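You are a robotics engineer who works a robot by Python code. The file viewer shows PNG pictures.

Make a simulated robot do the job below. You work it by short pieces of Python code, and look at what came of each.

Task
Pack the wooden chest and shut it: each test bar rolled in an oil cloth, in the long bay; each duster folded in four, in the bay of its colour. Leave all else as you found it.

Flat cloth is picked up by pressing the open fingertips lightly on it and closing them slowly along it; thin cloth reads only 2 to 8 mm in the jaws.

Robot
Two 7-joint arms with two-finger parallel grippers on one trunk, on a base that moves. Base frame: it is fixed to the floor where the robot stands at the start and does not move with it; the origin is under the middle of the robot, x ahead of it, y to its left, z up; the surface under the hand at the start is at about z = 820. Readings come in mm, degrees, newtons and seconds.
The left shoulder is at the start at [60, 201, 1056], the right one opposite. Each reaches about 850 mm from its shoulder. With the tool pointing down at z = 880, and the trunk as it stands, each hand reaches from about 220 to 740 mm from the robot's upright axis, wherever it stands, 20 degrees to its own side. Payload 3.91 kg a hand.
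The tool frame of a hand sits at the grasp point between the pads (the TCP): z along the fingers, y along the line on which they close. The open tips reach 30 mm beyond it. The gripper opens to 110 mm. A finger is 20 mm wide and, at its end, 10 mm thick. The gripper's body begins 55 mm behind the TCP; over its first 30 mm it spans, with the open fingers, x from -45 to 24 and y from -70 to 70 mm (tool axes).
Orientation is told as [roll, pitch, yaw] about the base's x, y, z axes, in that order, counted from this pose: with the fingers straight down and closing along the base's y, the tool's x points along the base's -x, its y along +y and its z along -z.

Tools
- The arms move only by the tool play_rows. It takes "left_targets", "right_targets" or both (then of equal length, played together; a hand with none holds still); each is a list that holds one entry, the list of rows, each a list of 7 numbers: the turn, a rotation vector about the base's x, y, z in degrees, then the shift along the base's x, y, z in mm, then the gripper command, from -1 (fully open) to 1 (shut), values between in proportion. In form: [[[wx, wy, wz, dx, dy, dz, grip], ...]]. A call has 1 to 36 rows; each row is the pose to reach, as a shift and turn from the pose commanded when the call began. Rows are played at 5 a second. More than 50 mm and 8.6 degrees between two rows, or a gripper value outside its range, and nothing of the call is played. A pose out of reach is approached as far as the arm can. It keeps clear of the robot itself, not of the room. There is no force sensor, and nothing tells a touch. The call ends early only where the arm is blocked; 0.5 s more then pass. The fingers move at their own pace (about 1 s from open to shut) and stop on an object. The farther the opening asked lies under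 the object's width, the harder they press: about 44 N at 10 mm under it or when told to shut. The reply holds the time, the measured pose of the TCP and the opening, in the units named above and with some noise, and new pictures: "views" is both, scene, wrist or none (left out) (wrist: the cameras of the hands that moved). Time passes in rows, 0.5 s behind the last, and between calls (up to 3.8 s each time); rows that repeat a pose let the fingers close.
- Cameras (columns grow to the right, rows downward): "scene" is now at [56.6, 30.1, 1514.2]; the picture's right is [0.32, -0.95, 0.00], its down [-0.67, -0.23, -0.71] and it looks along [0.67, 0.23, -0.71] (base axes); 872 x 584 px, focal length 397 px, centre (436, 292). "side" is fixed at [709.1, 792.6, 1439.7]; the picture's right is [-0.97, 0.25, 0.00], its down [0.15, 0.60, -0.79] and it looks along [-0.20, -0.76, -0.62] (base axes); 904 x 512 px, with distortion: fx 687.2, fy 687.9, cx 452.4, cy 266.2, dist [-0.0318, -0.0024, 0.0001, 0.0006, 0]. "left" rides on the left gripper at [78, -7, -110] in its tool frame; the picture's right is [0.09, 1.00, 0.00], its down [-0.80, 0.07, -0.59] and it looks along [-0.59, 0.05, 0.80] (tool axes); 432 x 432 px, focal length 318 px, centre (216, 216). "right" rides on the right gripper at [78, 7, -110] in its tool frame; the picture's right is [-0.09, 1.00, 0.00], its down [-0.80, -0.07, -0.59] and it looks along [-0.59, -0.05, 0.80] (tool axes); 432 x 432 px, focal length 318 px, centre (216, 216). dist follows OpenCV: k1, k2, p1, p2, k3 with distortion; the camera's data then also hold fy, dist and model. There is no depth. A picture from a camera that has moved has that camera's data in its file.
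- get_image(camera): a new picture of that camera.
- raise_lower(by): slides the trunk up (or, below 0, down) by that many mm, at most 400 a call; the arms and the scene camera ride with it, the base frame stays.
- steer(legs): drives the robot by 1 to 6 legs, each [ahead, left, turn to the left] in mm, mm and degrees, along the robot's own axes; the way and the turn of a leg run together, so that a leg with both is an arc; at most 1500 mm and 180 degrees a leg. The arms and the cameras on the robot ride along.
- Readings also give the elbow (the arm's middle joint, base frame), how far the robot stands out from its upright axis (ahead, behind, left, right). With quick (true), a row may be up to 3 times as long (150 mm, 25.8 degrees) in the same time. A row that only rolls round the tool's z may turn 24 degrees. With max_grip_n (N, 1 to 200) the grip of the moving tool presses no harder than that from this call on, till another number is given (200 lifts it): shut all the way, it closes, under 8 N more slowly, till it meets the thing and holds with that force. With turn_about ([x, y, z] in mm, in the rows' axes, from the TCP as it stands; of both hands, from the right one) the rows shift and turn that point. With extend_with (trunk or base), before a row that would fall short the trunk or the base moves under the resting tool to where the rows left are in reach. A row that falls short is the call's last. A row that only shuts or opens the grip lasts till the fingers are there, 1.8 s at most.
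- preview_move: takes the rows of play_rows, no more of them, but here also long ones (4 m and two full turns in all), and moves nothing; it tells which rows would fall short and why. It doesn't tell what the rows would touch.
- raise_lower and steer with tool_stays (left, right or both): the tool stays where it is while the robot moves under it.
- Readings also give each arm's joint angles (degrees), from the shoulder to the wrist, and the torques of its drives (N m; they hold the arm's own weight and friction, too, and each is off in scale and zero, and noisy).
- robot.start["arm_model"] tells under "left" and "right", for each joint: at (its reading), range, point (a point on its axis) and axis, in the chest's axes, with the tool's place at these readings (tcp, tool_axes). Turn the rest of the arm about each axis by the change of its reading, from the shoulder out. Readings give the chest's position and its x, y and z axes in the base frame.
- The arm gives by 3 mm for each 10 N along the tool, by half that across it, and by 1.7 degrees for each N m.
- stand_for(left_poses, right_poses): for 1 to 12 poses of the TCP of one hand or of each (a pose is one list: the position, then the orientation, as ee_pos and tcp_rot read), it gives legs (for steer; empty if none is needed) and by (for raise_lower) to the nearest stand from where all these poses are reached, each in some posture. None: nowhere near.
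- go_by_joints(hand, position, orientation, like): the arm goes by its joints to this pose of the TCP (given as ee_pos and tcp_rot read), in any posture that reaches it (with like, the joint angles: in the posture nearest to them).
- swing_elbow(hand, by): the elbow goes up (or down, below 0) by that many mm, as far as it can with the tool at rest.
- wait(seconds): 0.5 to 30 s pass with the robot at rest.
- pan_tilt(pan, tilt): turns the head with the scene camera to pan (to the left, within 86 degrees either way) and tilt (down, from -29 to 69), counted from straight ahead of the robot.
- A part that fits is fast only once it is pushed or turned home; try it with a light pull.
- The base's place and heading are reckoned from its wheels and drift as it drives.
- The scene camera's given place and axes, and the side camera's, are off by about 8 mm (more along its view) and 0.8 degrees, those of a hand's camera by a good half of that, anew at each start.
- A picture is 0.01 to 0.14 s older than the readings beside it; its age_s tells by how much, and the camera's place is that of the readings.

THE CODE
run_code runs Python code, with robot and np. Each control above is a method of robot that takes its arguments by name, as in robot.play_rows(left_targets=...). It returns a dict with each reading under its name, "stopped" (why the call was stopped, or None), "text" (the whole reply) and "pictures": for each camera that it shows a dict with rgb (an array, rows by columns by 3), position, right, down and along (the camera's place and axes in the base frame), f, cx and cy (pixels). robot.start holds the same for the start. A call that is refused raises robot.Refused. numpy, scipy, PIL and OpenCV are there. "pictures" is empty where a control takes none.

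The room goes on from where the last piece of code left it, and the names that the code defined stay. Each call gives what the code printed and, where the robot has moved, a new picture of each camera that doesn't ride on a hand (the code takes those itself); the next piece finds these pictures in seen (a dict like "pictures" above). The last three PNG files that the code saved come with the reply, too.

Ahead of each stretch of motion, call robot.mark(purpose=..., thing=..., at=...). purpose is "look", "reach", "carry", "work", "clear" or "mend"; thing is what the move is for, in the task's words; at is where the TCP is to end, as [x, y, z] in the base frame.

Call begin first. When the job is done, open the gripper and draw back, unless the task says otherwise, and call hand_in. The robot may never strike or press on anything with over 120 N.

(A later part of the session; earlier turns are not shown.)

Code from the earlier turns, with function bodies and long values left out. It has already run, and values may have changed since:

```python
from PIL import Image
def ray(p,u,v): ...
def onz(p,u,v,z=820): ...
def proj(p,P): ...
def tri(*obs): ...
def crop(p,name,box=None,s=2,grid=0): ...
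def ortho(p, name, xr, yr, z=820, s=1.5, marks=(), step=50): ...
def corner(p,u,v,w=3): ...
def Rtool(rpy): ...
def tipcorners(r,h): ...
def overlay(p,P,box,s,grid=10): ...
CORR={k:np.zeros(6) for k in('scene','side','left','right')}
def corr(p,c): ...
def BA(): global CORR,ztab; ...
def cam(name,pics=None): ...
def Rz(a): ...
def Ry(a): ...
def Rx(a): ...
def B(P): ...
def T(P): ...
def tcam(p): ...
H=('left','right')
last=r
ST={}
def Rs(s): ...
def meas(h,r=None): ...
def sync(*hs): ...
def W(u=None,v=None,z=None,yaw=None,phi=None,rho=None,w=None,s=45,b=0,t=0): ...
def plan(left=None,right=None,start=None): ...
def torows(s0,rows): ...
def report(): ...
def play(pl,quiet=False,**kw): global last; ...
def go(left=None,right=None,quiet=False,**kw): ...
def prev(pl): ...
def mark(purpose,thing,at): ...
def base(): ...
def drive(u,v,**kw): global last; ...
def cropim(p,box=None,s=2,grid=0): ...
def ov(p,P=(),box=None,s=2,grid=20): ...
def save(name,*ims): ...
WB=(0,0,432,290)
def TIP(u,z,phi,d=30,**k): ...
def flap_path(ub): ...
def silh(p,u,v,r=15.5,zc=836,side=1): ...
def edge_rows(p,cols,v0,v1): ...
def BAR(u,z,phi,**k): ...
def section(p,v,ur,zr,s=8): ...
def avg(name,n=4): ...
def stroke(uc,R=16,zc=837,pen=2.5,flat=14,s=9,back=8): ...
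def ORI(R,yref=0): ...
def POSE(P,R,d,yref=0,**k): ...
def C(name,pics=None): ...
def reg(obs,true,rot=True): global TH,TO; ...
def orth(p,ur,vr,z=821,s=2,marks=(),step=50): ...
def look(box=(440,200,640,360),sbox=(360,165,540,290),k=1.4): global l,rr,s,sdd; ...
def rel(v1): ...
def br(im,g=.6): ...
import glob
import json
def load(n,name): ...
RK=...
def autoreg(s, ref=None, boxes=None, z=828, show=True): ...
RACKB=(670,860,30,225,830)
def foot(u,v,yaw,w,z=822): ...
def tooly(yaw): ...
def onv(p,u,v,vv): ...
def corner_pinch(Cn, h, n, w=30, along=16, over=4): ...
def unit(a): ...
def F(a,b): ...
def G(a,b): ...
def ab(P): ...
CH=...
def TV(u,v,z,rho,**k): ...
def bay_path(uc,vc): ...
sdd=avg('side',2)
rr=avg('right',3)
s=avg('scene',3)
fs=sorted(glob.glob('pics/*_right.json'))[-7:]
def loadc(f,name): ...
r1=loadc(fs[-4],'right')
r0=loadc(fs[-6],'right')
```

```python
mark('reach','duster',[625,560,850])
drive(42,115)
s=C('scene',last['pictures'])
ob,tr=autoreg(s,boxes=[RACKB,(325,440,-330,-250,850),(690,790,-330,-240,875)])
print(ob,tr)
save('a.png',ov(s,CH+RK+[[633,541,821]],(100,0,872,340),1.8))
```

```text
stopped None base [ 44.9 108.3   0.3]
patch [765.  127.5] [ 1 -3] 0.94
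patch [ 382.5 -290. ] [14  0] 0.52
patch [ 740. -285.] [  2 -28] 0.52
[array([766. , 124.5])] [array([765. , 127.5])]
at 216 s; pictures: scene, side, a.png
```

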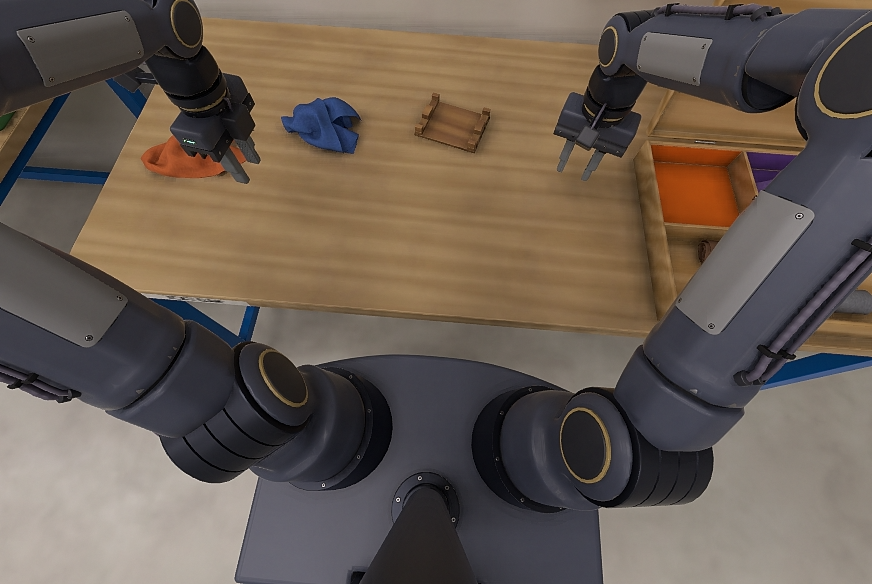

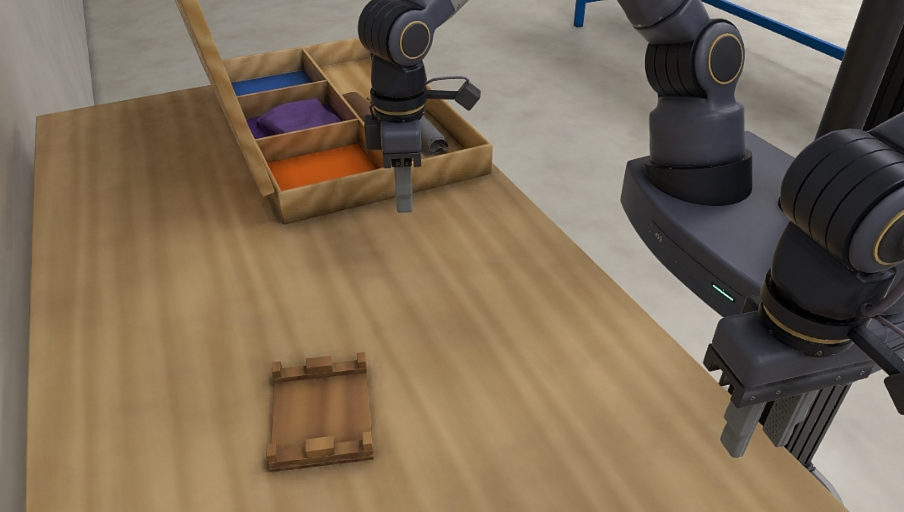

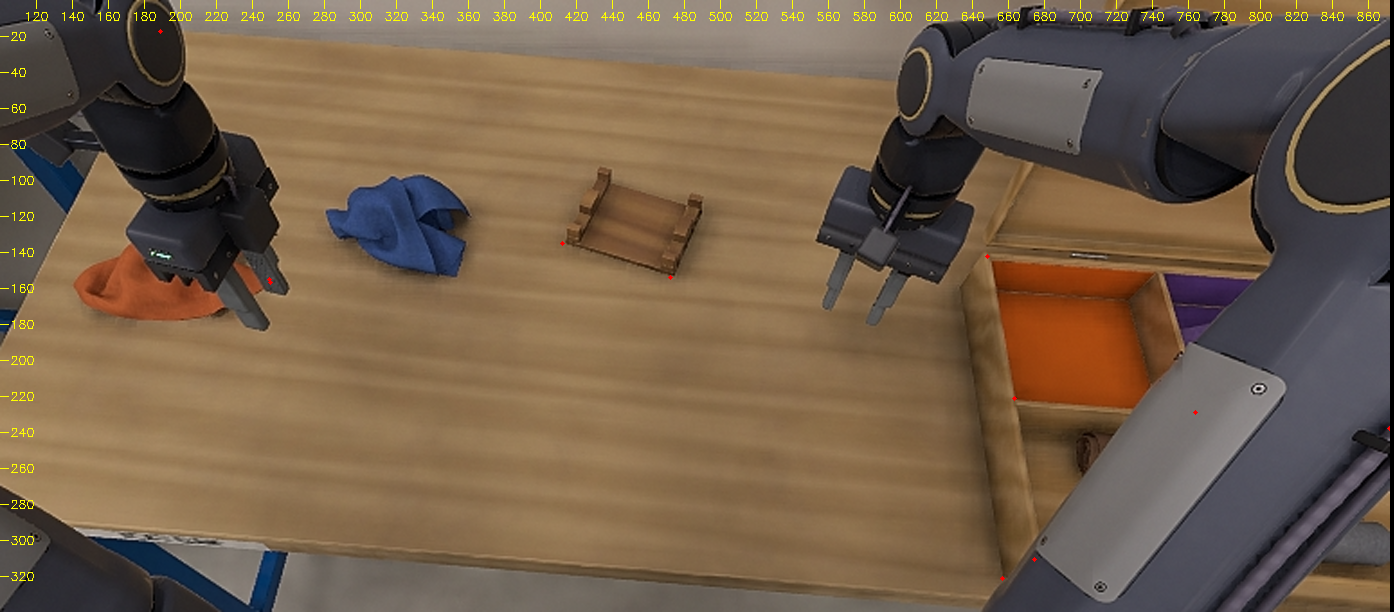

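```python
reg(ob,tr,rot=False)
go(left=[W(620,565,915,-110,0,0,w=30)])
l=avg('left',2)
save('a.png',br(ov(l,foot(620,565,-110,30),WB,2.4),.75))
```

```text
shift [ 1. -3.] rot 0.00 res 0.0 base [ 43.9 111.3   0.3]
t 217.3 rows 5
left cmd [ 620.  565.  915. -110.    0.    0.   30.] meas [ 619.7  566.1  914.6 -110.3    0.3   -0.2   29.5] q [34.2, 51.1, 26.3, 54.6, -40.8, 74.8, -118.4]
right cmd [569.3 -97.5 955.5 -19.6   0.1   0.   34. ] meas [569.2 -97.5 955.6 -19.6   0.1   0.   34.2] q [-4.7, 36.1, -1.8, 87.0, -22.0, 60.0, 34.8]
at 217 s; pictures: scene, side, a.png
```

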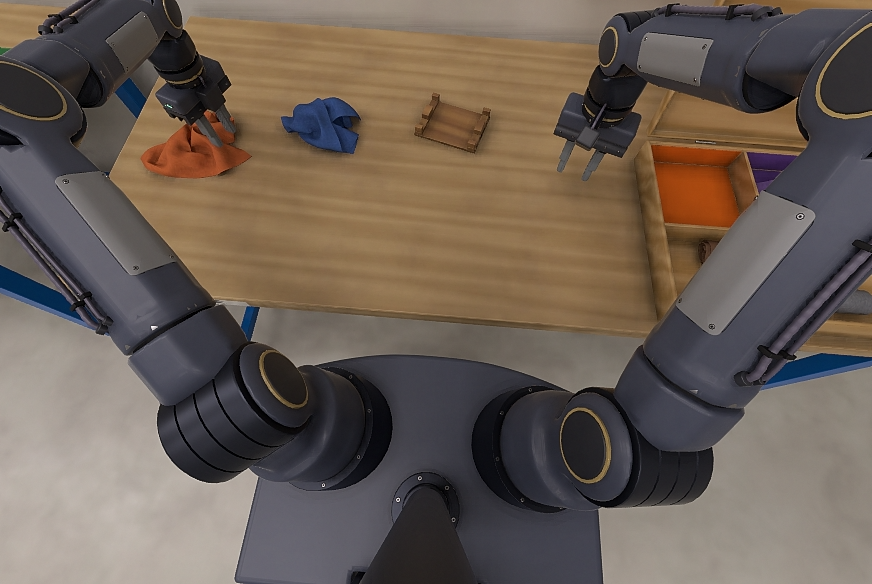

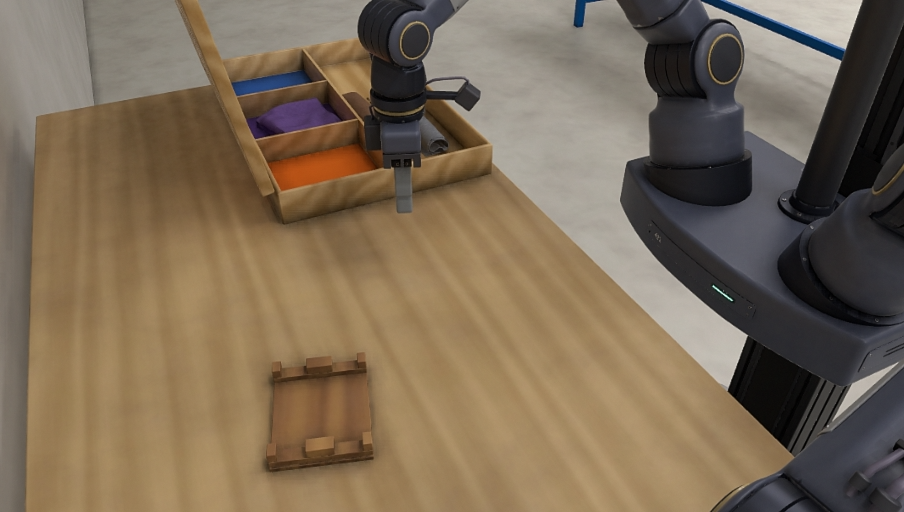

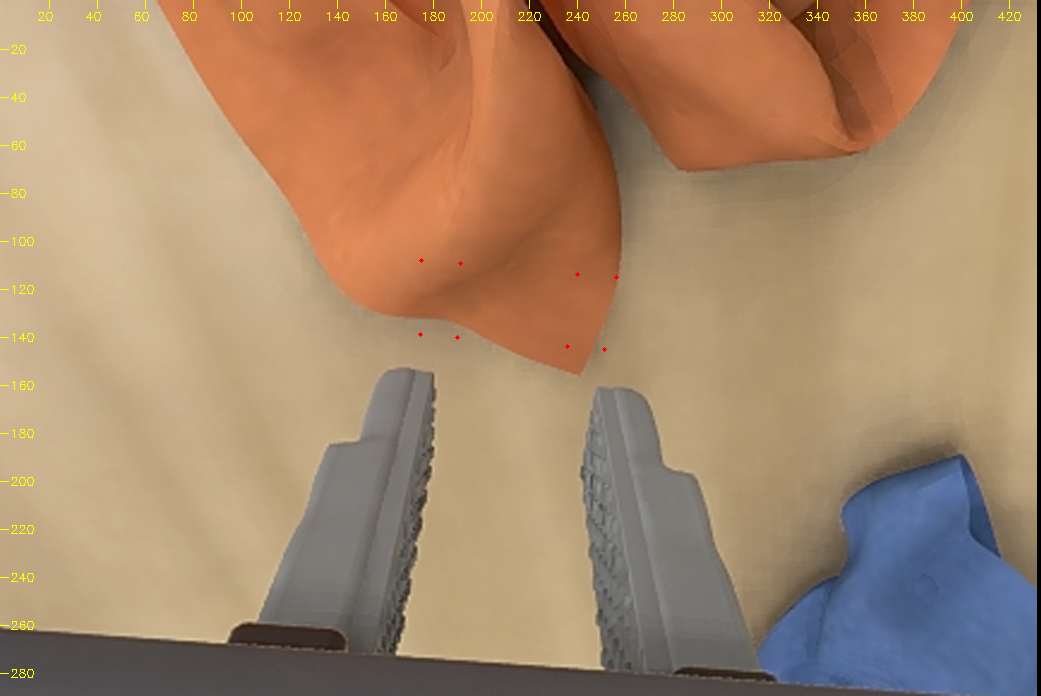

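```python
Cn=onz(l,241,155,822); hh=unit((Cn-onz(l,256,115,822))[:2]); h2=unit((onz(l,205,140,823)-Cn)[:2]); print(Cn,hh,h2,hh@h2)
nn=np.array([hh[1],-hh[0]]); nn*=np.sign(nn@h2)
cl=corner_pinch(Cn,hh,nn,w=28,along=15); yl=np.degrees(np.arctan2(hh[1],hh[0])); print(cl,yl)
save('a.png',br(ov(l,foot(*cl,yl,28),(130,60,320,190),3),.75))
assert -140<yl<-100
mark('reach','duster',[*cl,849])
go(left=[W(*cl,872,yl,w=28,s=20,b=.8),W(z=854,s=12),W(z=848.5,t=2)],quiet=True); print(meas('left'))
mark('work','duster',[*cl,849])
go(left=[W(w=22,t=1),W(*(cl+12*nn),848.3,w=0,t=5),W(t=2)])
l=C('left')
save('b.png',br(ov(l,[],(110,70,330,240),2.4),.75))
```

```text
[632.1 542.  822. ] [-0.5 -0.9] [-0.8  0.6] -0.14120289245181142
[624.6 564.2] -121.5975958782616
[ 625.   564.9  852.4 -121.8    0.2   -0.2   28.7]
t 220.6 rows 8
left cmd [ 614.4  570.5  848.3 -121.6    0.     0.     0. ] meas [ 614.6  569.4  851.3 -121.9   -0.3   -0.2    1.7] q [37.2, 55.6, 26.2, 57.6, -43.5, 67.1, -128.8]
right cmd [569.3 -97.5 955.5 -19.6   0.1   0.   34. ] meas [569.2 -98.4 956.  -19.6   0.2   0.1  34.2] q [-4.7, 36.2, -1.8, 86.8, -21.9, 60.1, 34.8]
at 221 s; pictures: scene, side, a.png, b.png
```

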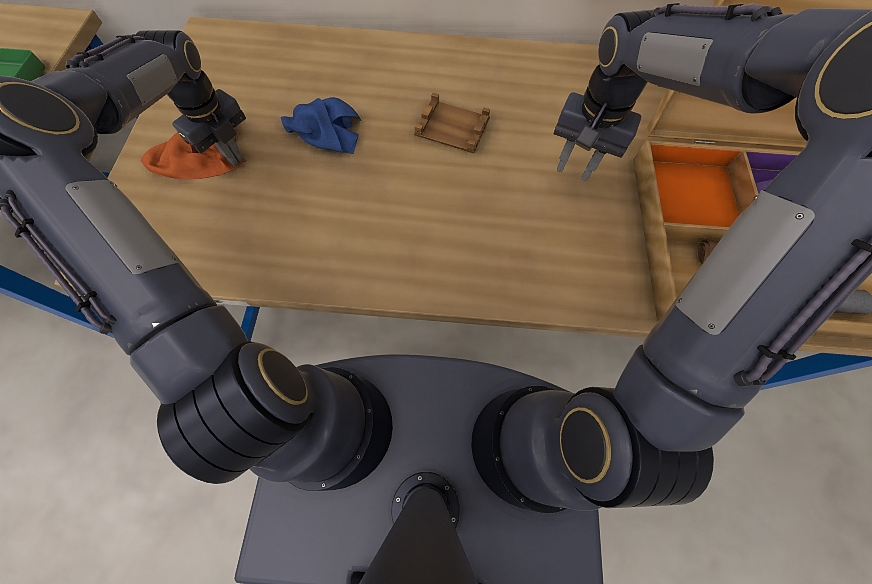

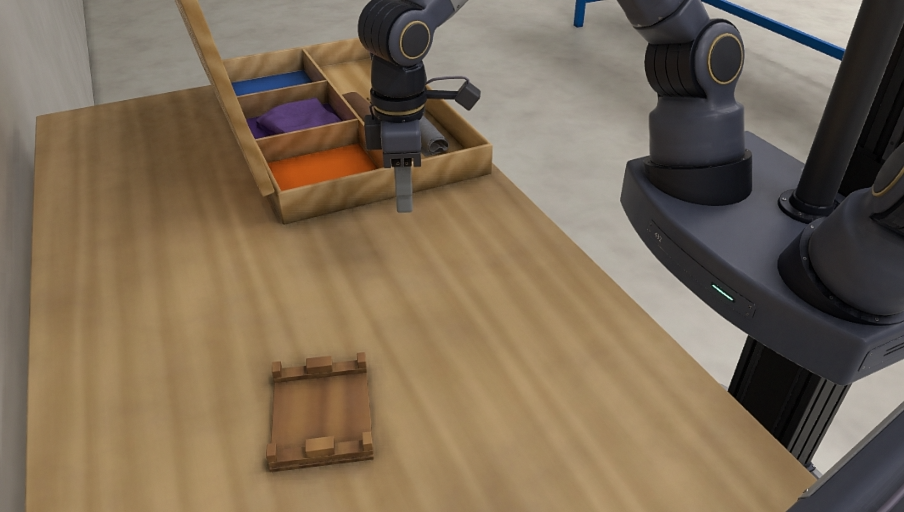

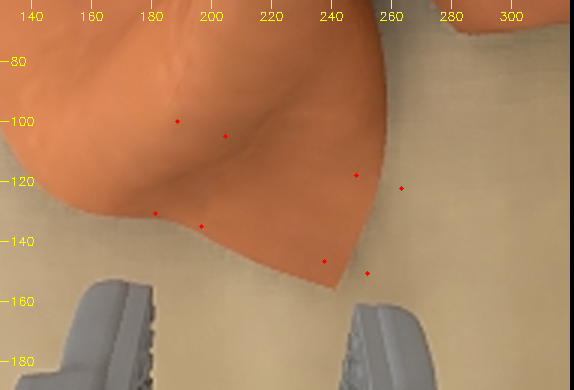

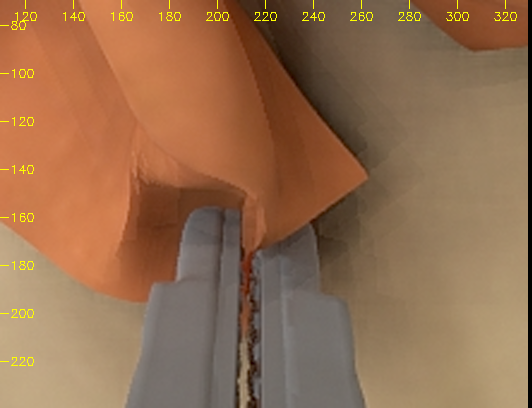

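```python
pl=plan(left=[W(560,570,1010,s=35,b=1),W(470,400,1200,-110,b=1),W(450,110,1235,-100)],right=[W(),W(),W(400,-200,1000,40,0,0,w=30)])
prev(pl)
mark('work','duster',[450,110,1235])
play(pl)
robot.get_image(camera='side')
sdd=C('side'); s=C('scene'); l=C('left'); rr=C('right')
save('a.png',br(ov(sdd,[],(460,0,720,340),2),.7),br(ov(s,[],(360,0,560,280),2.4),.7),br(ov(l,[],(100,40,340,290),1.8),.7))
```

```text
every row is in reach
t 226.0 rows 19
left cmd [ 450.  110. 1235. -100.    0.    0.    0.] meas [ 449.8  110.6 1234.  -100.2    0.2   -0.2    1.9] q [-19.1, 32.7, 43.2, 63.3, -32.9, 108.1, -45.6]
right cmd [ 400. -200. 1000.   40.    0.    0.   30.] meas [ 398.8 -201.5 1000.    39.9   -0.1   -0.1   30.2] q [13.6, 4.5, 3.7, 116.0, -23.9, 58.1, -37.0]
at 226 s; pictures: scene, side, a.png
```

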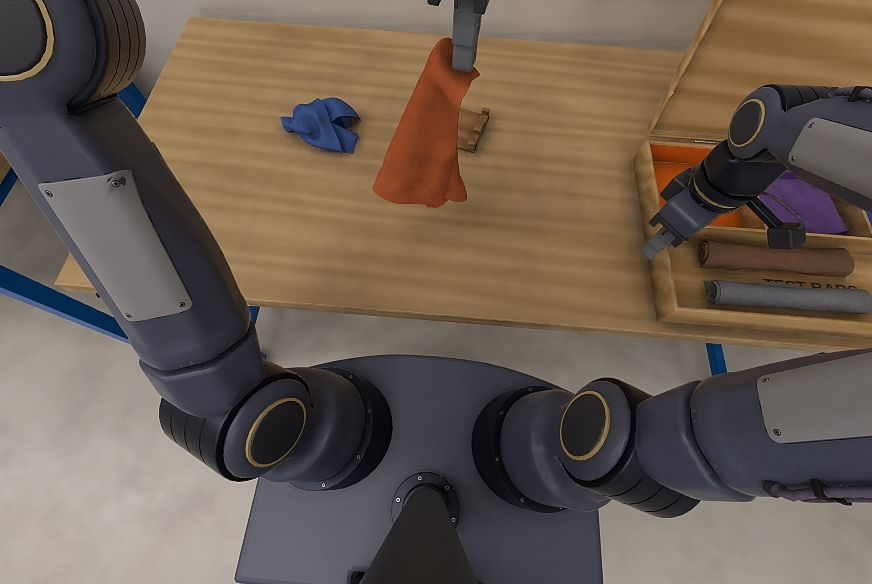

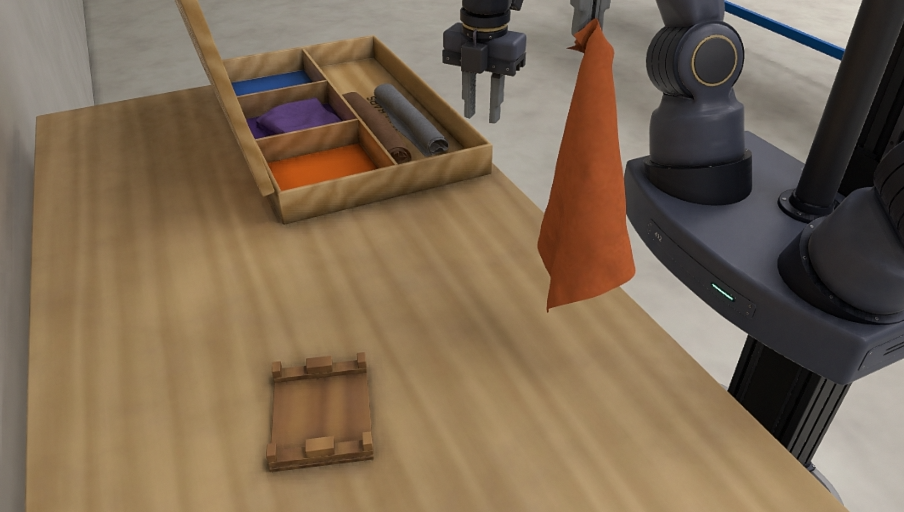

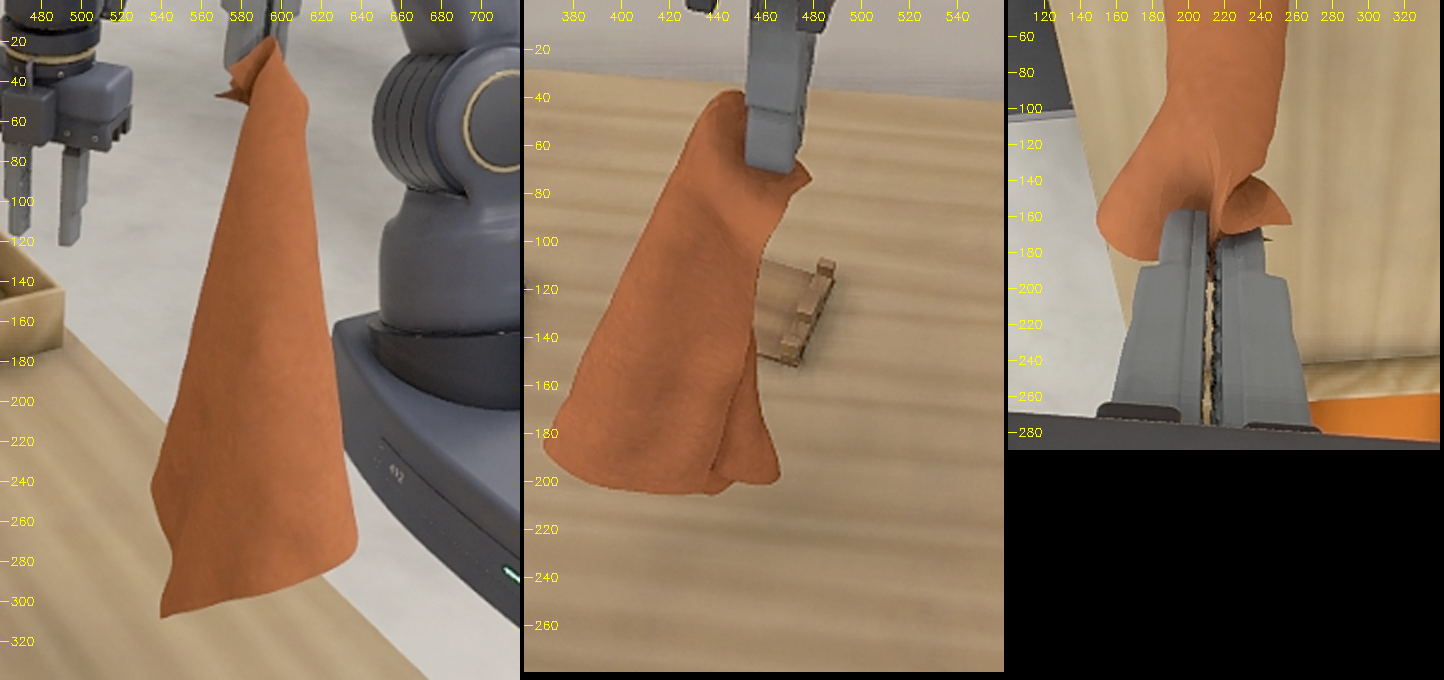

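```python
d=unit([.48,.88]); P0=np.array([405,-50.])
pl=plan(left=[W(*P0,1222,-45,s=35,b=.8),W(*(P0+90*d),1170,-40,s=35,b=1),W(*(P0+230*d),1045,s=38,b=1),W(*(P0+335*d),925,s=35,b=1),W(*(P0+372*d),880,s=25)],right=[W(390,-270,1000,60)])
prev(pl)
mark('work','duster',pl['left'][-1])
play(pl)
sdd=avg('side',2); s=avg('scene',2); l=C('left')
save('a.png',br(ov(sdd,[],(340,180,660,440),2),.7),br(orth(s,(320,720),(-130,320),823,1.5),.7))
```

```text
every row is in reach
t 235.5 rows 22
left cmd [583.1 276.6 880.  -40.    0.    0.    0. ] meas [583.3 278.3 879.3 -40.1   0.2  -0.1   2.1] q [7.5, 49.3, 19.7, 85.1, -42.1, 57.9, -8.2]
right cmd [ 390. -270. 1000.   60.    0.    0.   30.] meas [ 389.4 -270.9  999.7   59.7    0.2    0.2   30.2] q [21.6, 3.6, -1.3, 111.8, -21.5, 58.4, -71.8]
at 236 s; pictures: scene, side, a.png
```

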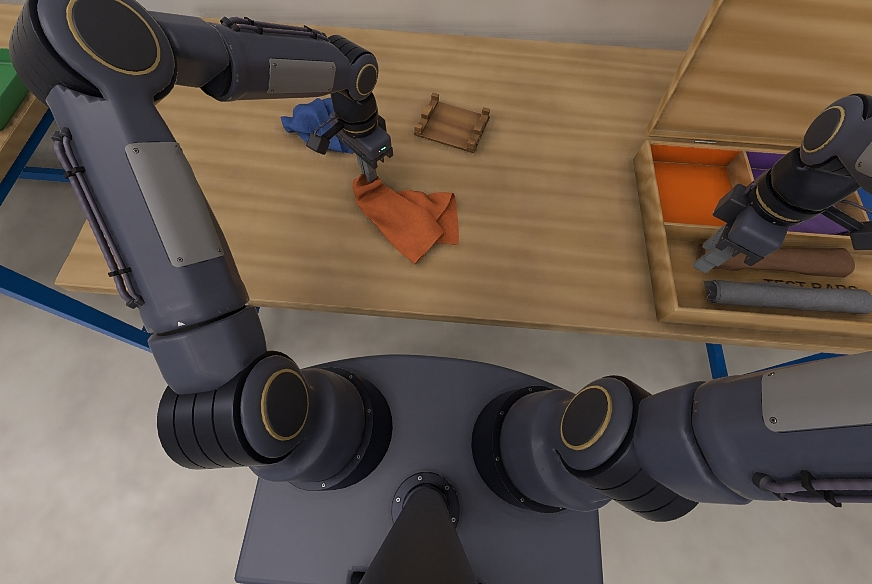

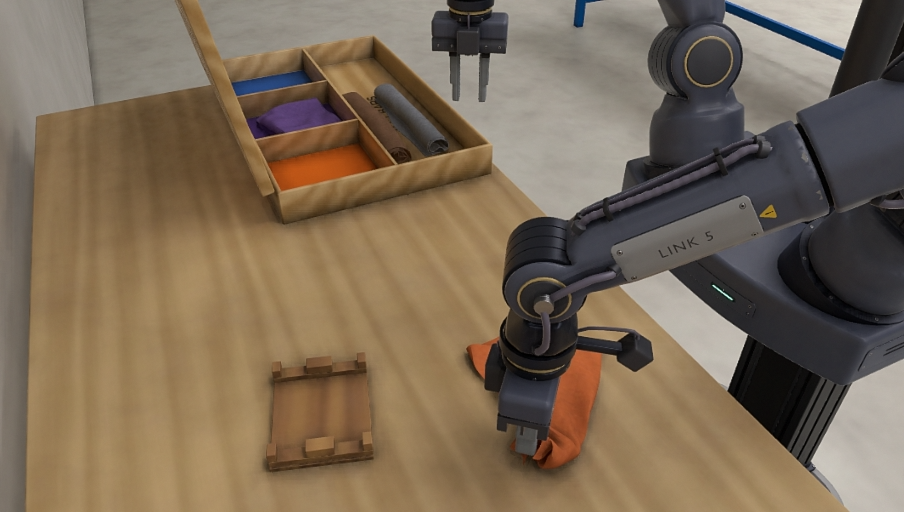

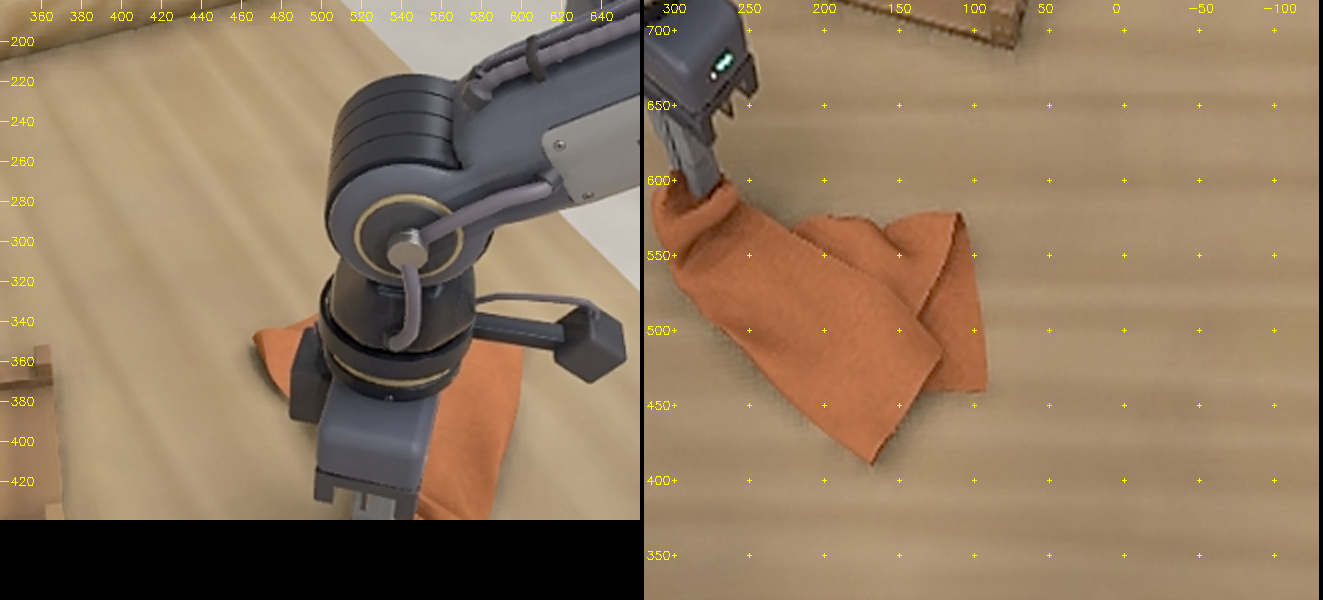

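```python
s=avg('scene',4); l=avg('left',2)
save('a.png',br(ov(s,[],(345,160,475,275),7,10),.8),br(ov(l,[],(60,0,400,290),1.8),.8))
```

```text
at 236 s; pictures: a.png
```

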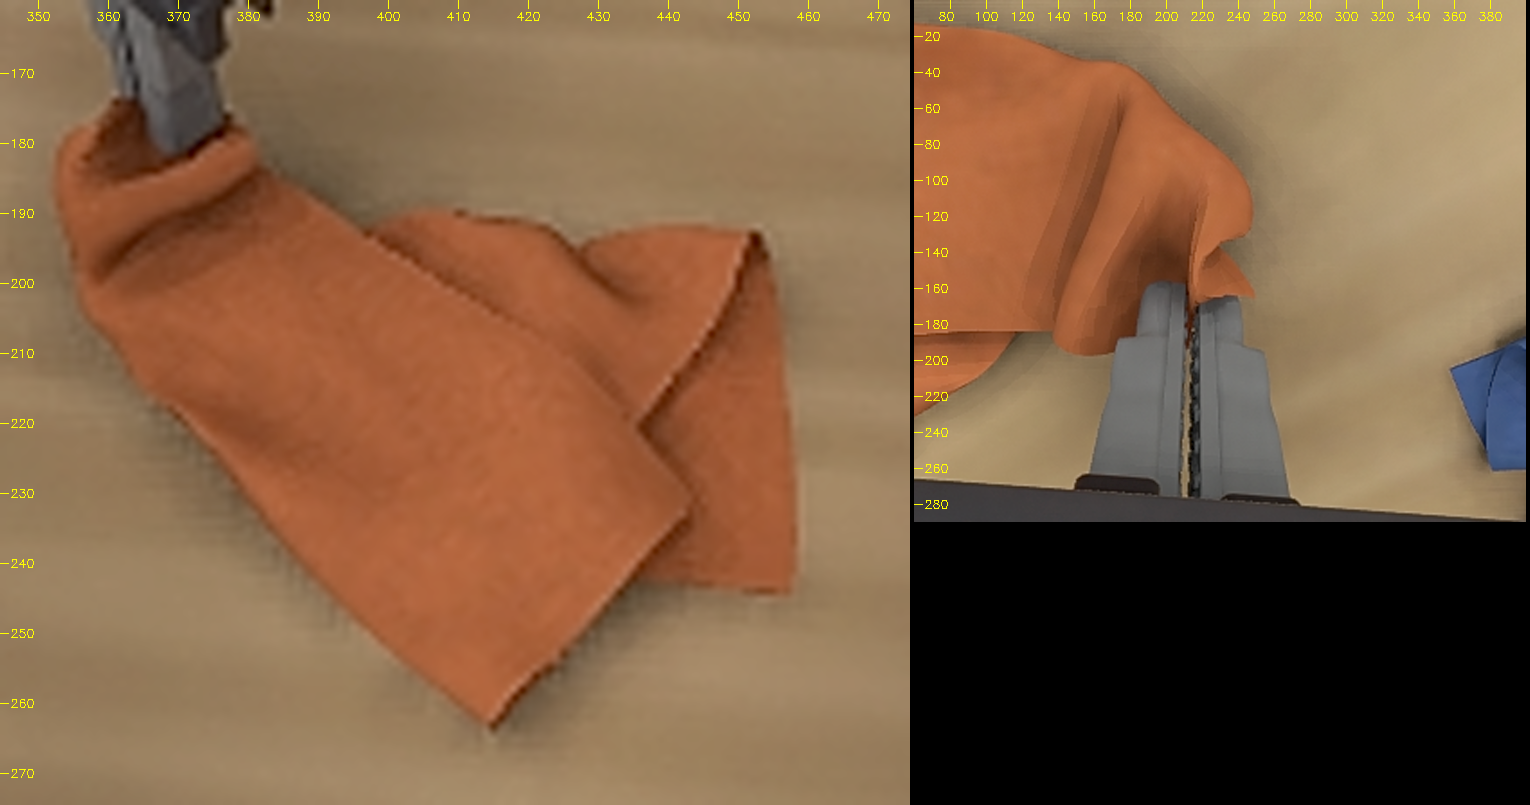

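```python
Cn=onz(s,458,244.3,822); hh=unit((Cn-onz(s,440,243,822))[:2]); print(Cn,hh)
nn=np.array([-hh[1],hh[0]]); cr=corner_pinch(Cn,hh,nn,w=30,along=13); yr=np.degrees(np.arctan2(-hh[1],-hh[0])); print(cr,yr,nn)
mark('reach','duster',[*cr,849])
go(right=[W(cr[0],cr[1]-40,925,yr,0,0,w=30,b=1),W(*cr,888,s=25)])
rr=avg('right',2)
save('a.png',br(ov(rr,foot(*cr,yr,30),(40,40,360,290),2.6),.8))
```

```text
[460.2  91.2 822. ] [ 0. -1.]
[479.  104.5] 91.01497085017942 [1. 0.]
t 238.8 rows 11
left cmd [583.1 276.6 880.  -40.    0.    0.    0. ] meas [583.6 277.1 879.4 -40.1   0.3  -0.2   2.1] q [7.4, 49.3, 19.8, 85.0, -42.1, 58.0, -8.2]
right cmd [479.  104.5 888.   91.    0.    0.   30. ] meas [478.7 103.8 888.3  91.1  -0.   -0.2  30.2] q [-18.3, 47.9, 12.9, 99.6, -37.1, 49.7, -34.5]
at 239 s; pictures: scene, side, a.png
```

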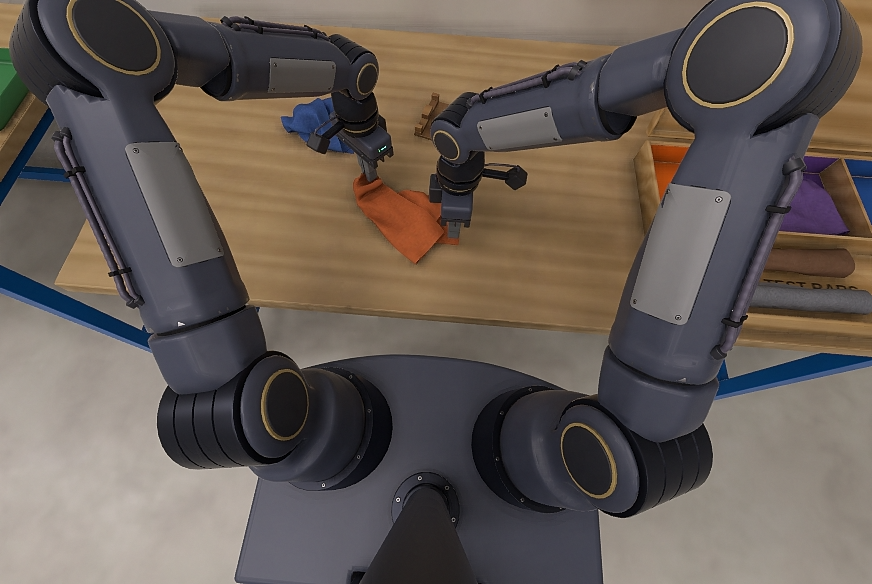

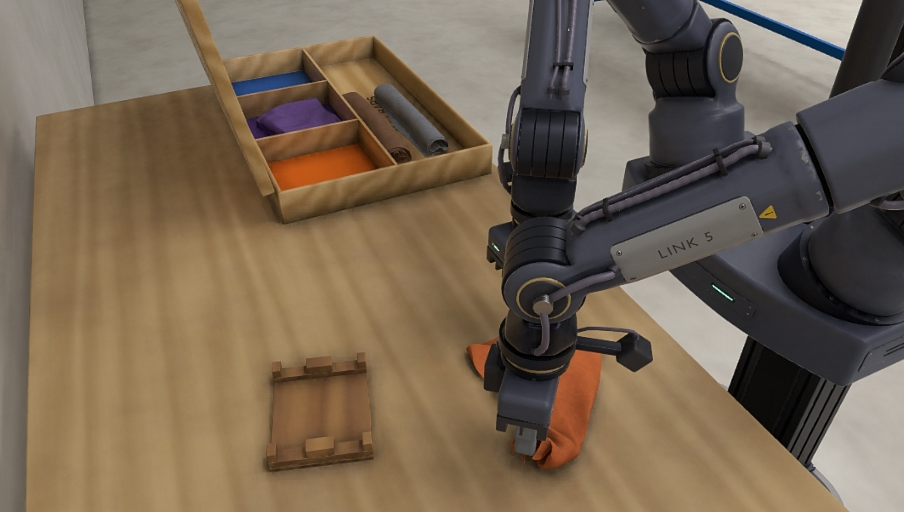

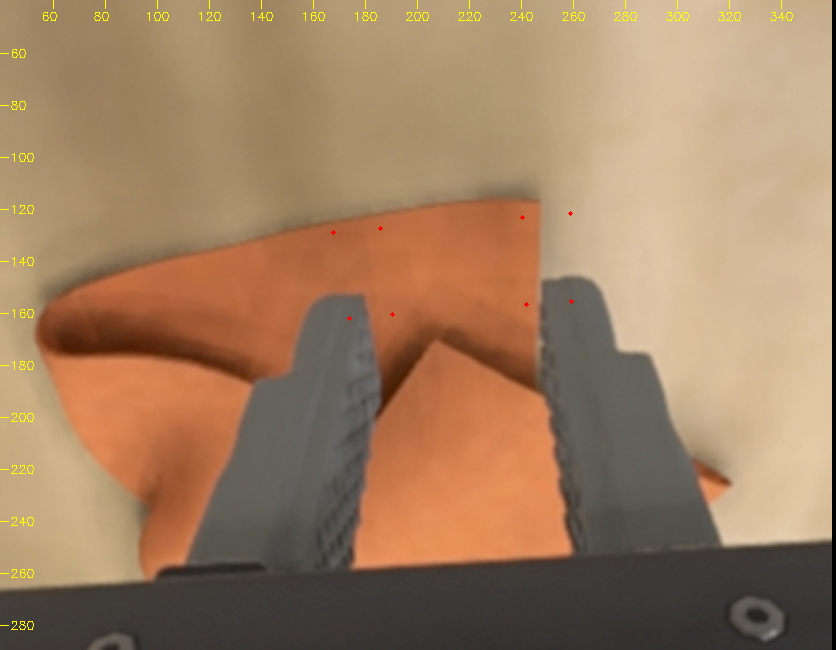

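```python
print(tri((rr,207,170.5),(s,443.5,232)))
print('fold tip',tri((rr,320,225),(s,414.7,263.5)))
print('low corner',tri((rr,247,117),(s,458,244.3)))
# points on the two hems of the top corner, by the plane of the scene ray
def on_line(p,uv,q,a,b):
    o,d=ray(p,*uv); o2,d1=ray(q,*a); _,d2=ray(q,*b); N=np.cross(d1,d2); return o+d*((o2-o)@N)/(d@N)
print([on_line(rr,uv,s,(443.5,232),(414.7,263.5)) for uv in((228,181),(248,191))])
print([on_line(rr,uv,s,(443.5,232),(425,209)) for uv in((196,185),(186,199))])
```

```text
(array([484.5, 121.2, 822.7]), [0.3, 0.3])
fold tip (array([411.7, 169.1, 820.8]), [0.0, 0.0])
low corner (array([460.5,  91.2, 821.5]), [0.1, 0.1])
[array([472.6, 126. , 828.7]), array([461. , 133.3, 829.3])]
[array([491.9, 129.1, 826. ]), array([498.6, 136.4, 829.5])]
at 239 s; pictures: none, as the robot has not moved
```

```python
def pinch(hn,c,yaw,nn,w=30,z=848.6):
    go(**{hn:[W(*c,868,yaw,w=w,s=20,b=.8),W(z=854,s=12),W(z=z,t=2)]},quiet=True); print('down',meas(hn))
    mark('work','duster',[*c,z])
    go(**{hn:[W(w=w-6,t=1),W(*(c+(w/2-2)*nn),z,w=0,t=5),W(t=2)]},quiet=True); print('shut',meas(hn))
cr=np.array([479.5,103.5])
pinch('right',cr,91,nn)
rr=C('right'); s=C('scene')
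save('a.png',br(ov(rr,[],(60,60,340,290),2.2),.8))
```

```text
down [479.1 102.6 851.7  91.2  -0.1  -0.1  30.2]
shut [493.1 103.6 852.1  90.9  -0.1   0.1   1.4]
at 242 s; pictures: scene, side, a.png
```

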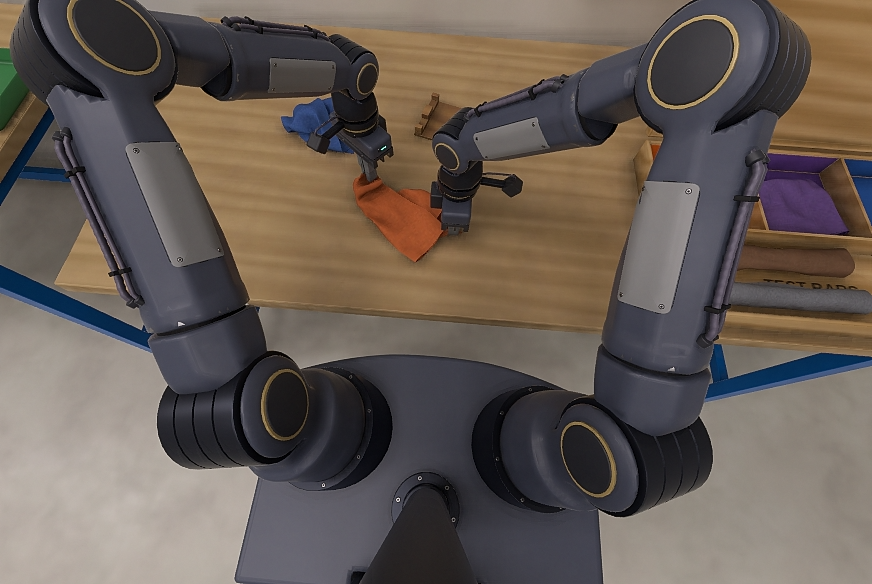

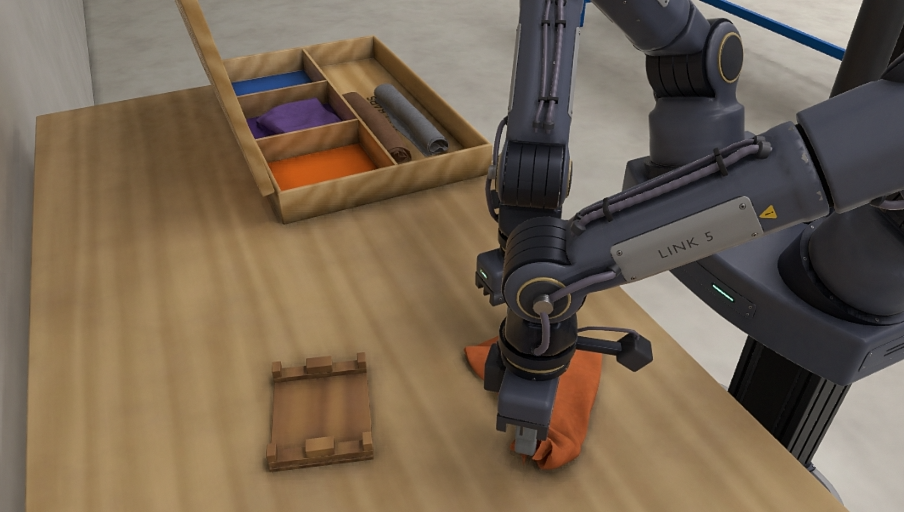

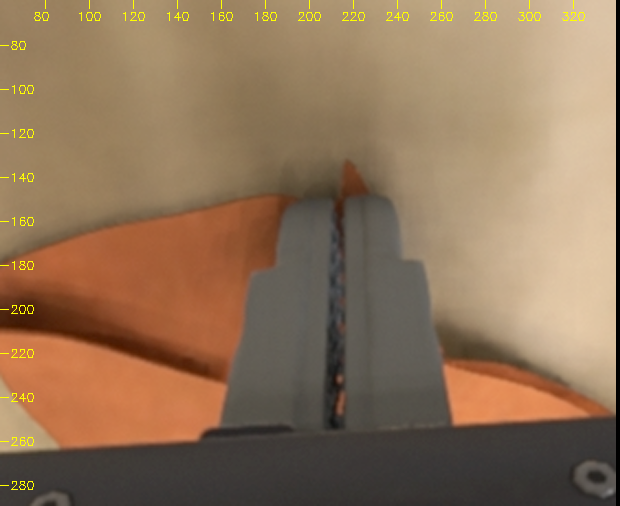

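```python
pl=plan(left=[W(550,265,990,-5,s=30,b=1),W(500,240,1110,35)],right=[W(490,30,980,112,s=30,b=1),W(500,-45,1110,132)])
prev(pl)
mark('work','duster',pl['left'][-1])
play(pl)
robot.get_image(camera='side')
sdd=C('side'); s=C('scene'); l=C('left'); rr=C('right')
save('a.png',br(ov(sdd,[],(400,50,680,350),2),.7),br(ov(s,[],(320,70,620,260),2.4),.7))
save('b.png',br(ov(l,[],WB,1.4),.75),br(ov(rr,[],WB,1.4),.75))
```

```text
every row is in reach
t 245.2 rows 10
left cmd [ 500.  240. 1110.   35.    0.    0.    0.] meas [ 499.6  241.1 1110.7   34.7   -0.3   -0.2    2.1] q [-13.1, 22.0, 11.8, 85.7, -22.7, 81.7, 63.7]
right cmd [ 500.  -45. 1110.  132.    0.    0.    0.] meas [ 500.1  -45.2 1108.9  131.8   -0.1    0.2    1.4] q [1.9, 21.3, 27.5, 87.1, -28.0, 83.6, -101.3]
at 245 s; pictures: scene, side, a.png, b.png
```

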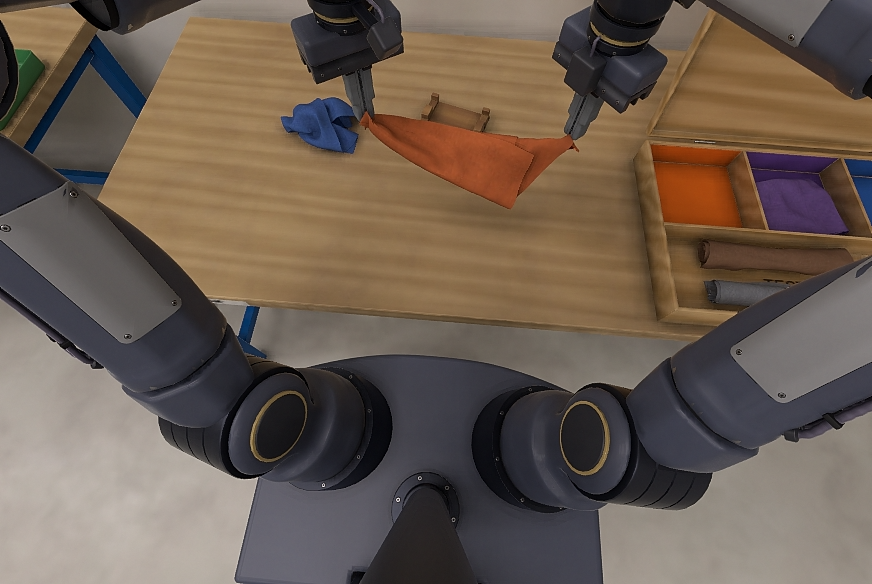

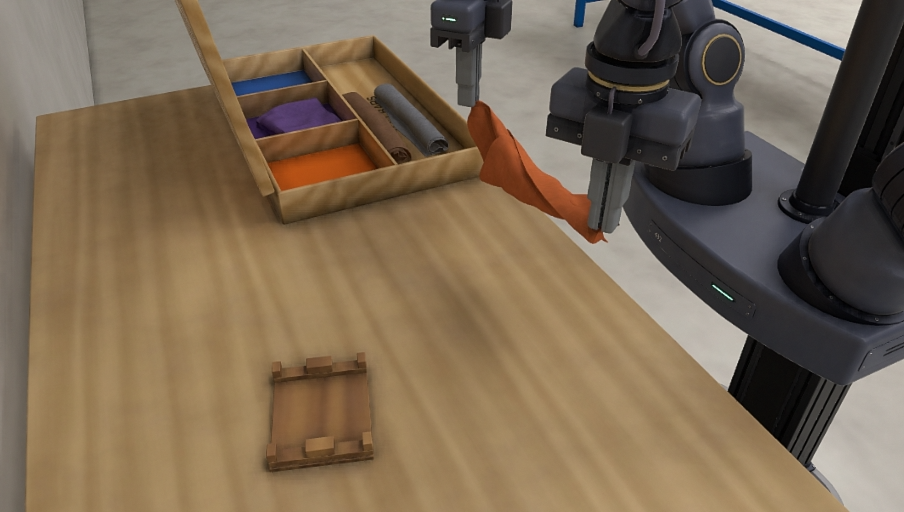

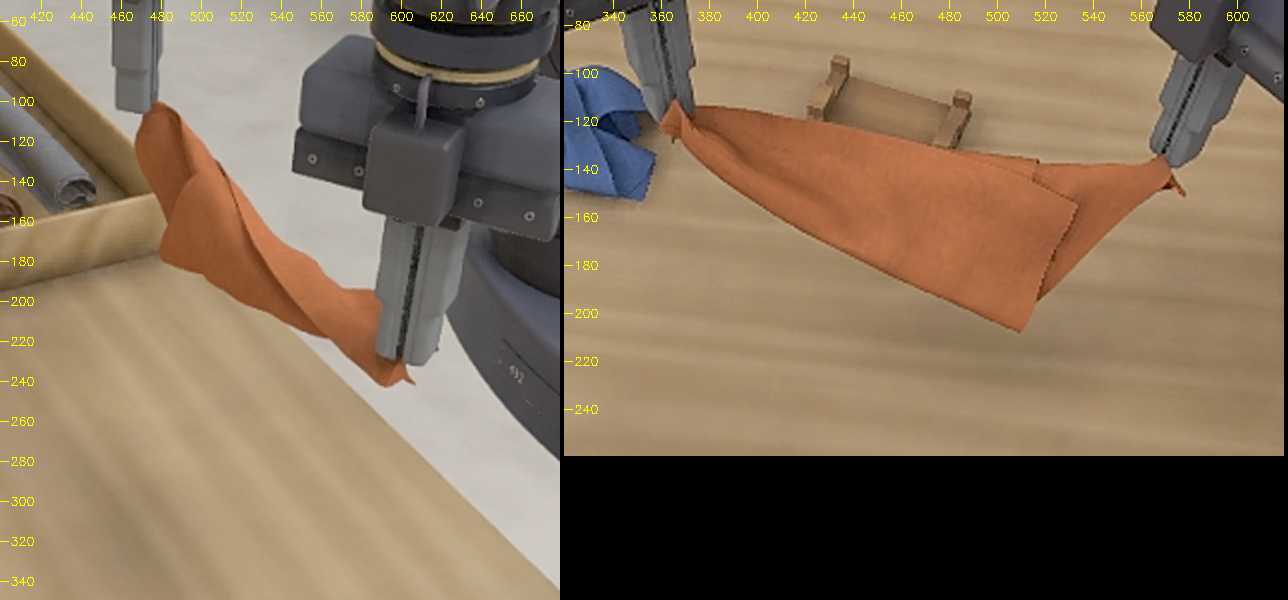

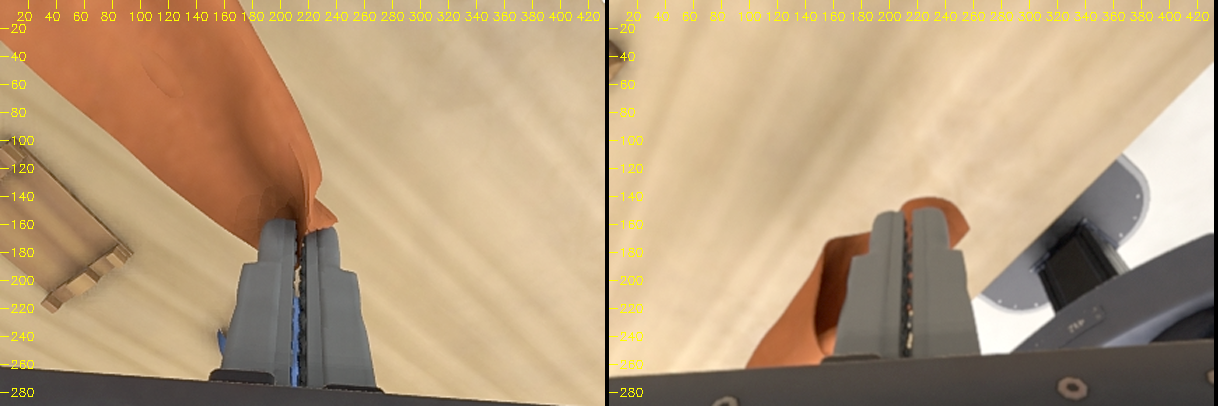

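```python
def rows_from(seq):
    out={}
    for hn in H:
        R_=[]
        for dl in seq:
            x=ST[hn].copy(); x[:3]+=dl[hn] if isinstance(dl,dict) else dl; R_.append(x)
        out[hn]=np.array(R_)
    return out
sp=lambda du,dz=0:{'left':np.array([du,8,dz]),'right':np.array([du,-8,dz])}
mark('work','duster',[500,248,1110])
play(rows_from([sp(50),sp(50),sp(-80),sp(-80),sp(50),sp(50),sp(0),sp(0)]),quick=True)
robot.get_image(camera='side')
sdd=C('side'); s=C('scene'); l=C('left'); rr=C('right')
save('a.png',br(ov(sdd,[],(400,50,680,350),2),.7),br(ov(s,[],(320,70,620,260),2.4),.7))
```

```text
t 247.8 rows 8
left cmd [ 500.  248. 1110.   35.    0.    0.    0.] meas [ 500.7  252.9 1112.4   34.7   -0.3   -0.2    1.8] q [-11.7, 21.2, 11.6, 85.7, -22.7, 81.9, 62.0]
right cmd [ 500.  -53. 1110.  132.    0.    0.    0.] meas [ 503.2  -57.2 1110.8  131.8   -0.1    0.2    1.4] q [3.2, 20.7, 27.0, 87.1, -27.8, 83.4, -103.1]
at 248 s; pictures: scene, side, a.png
```

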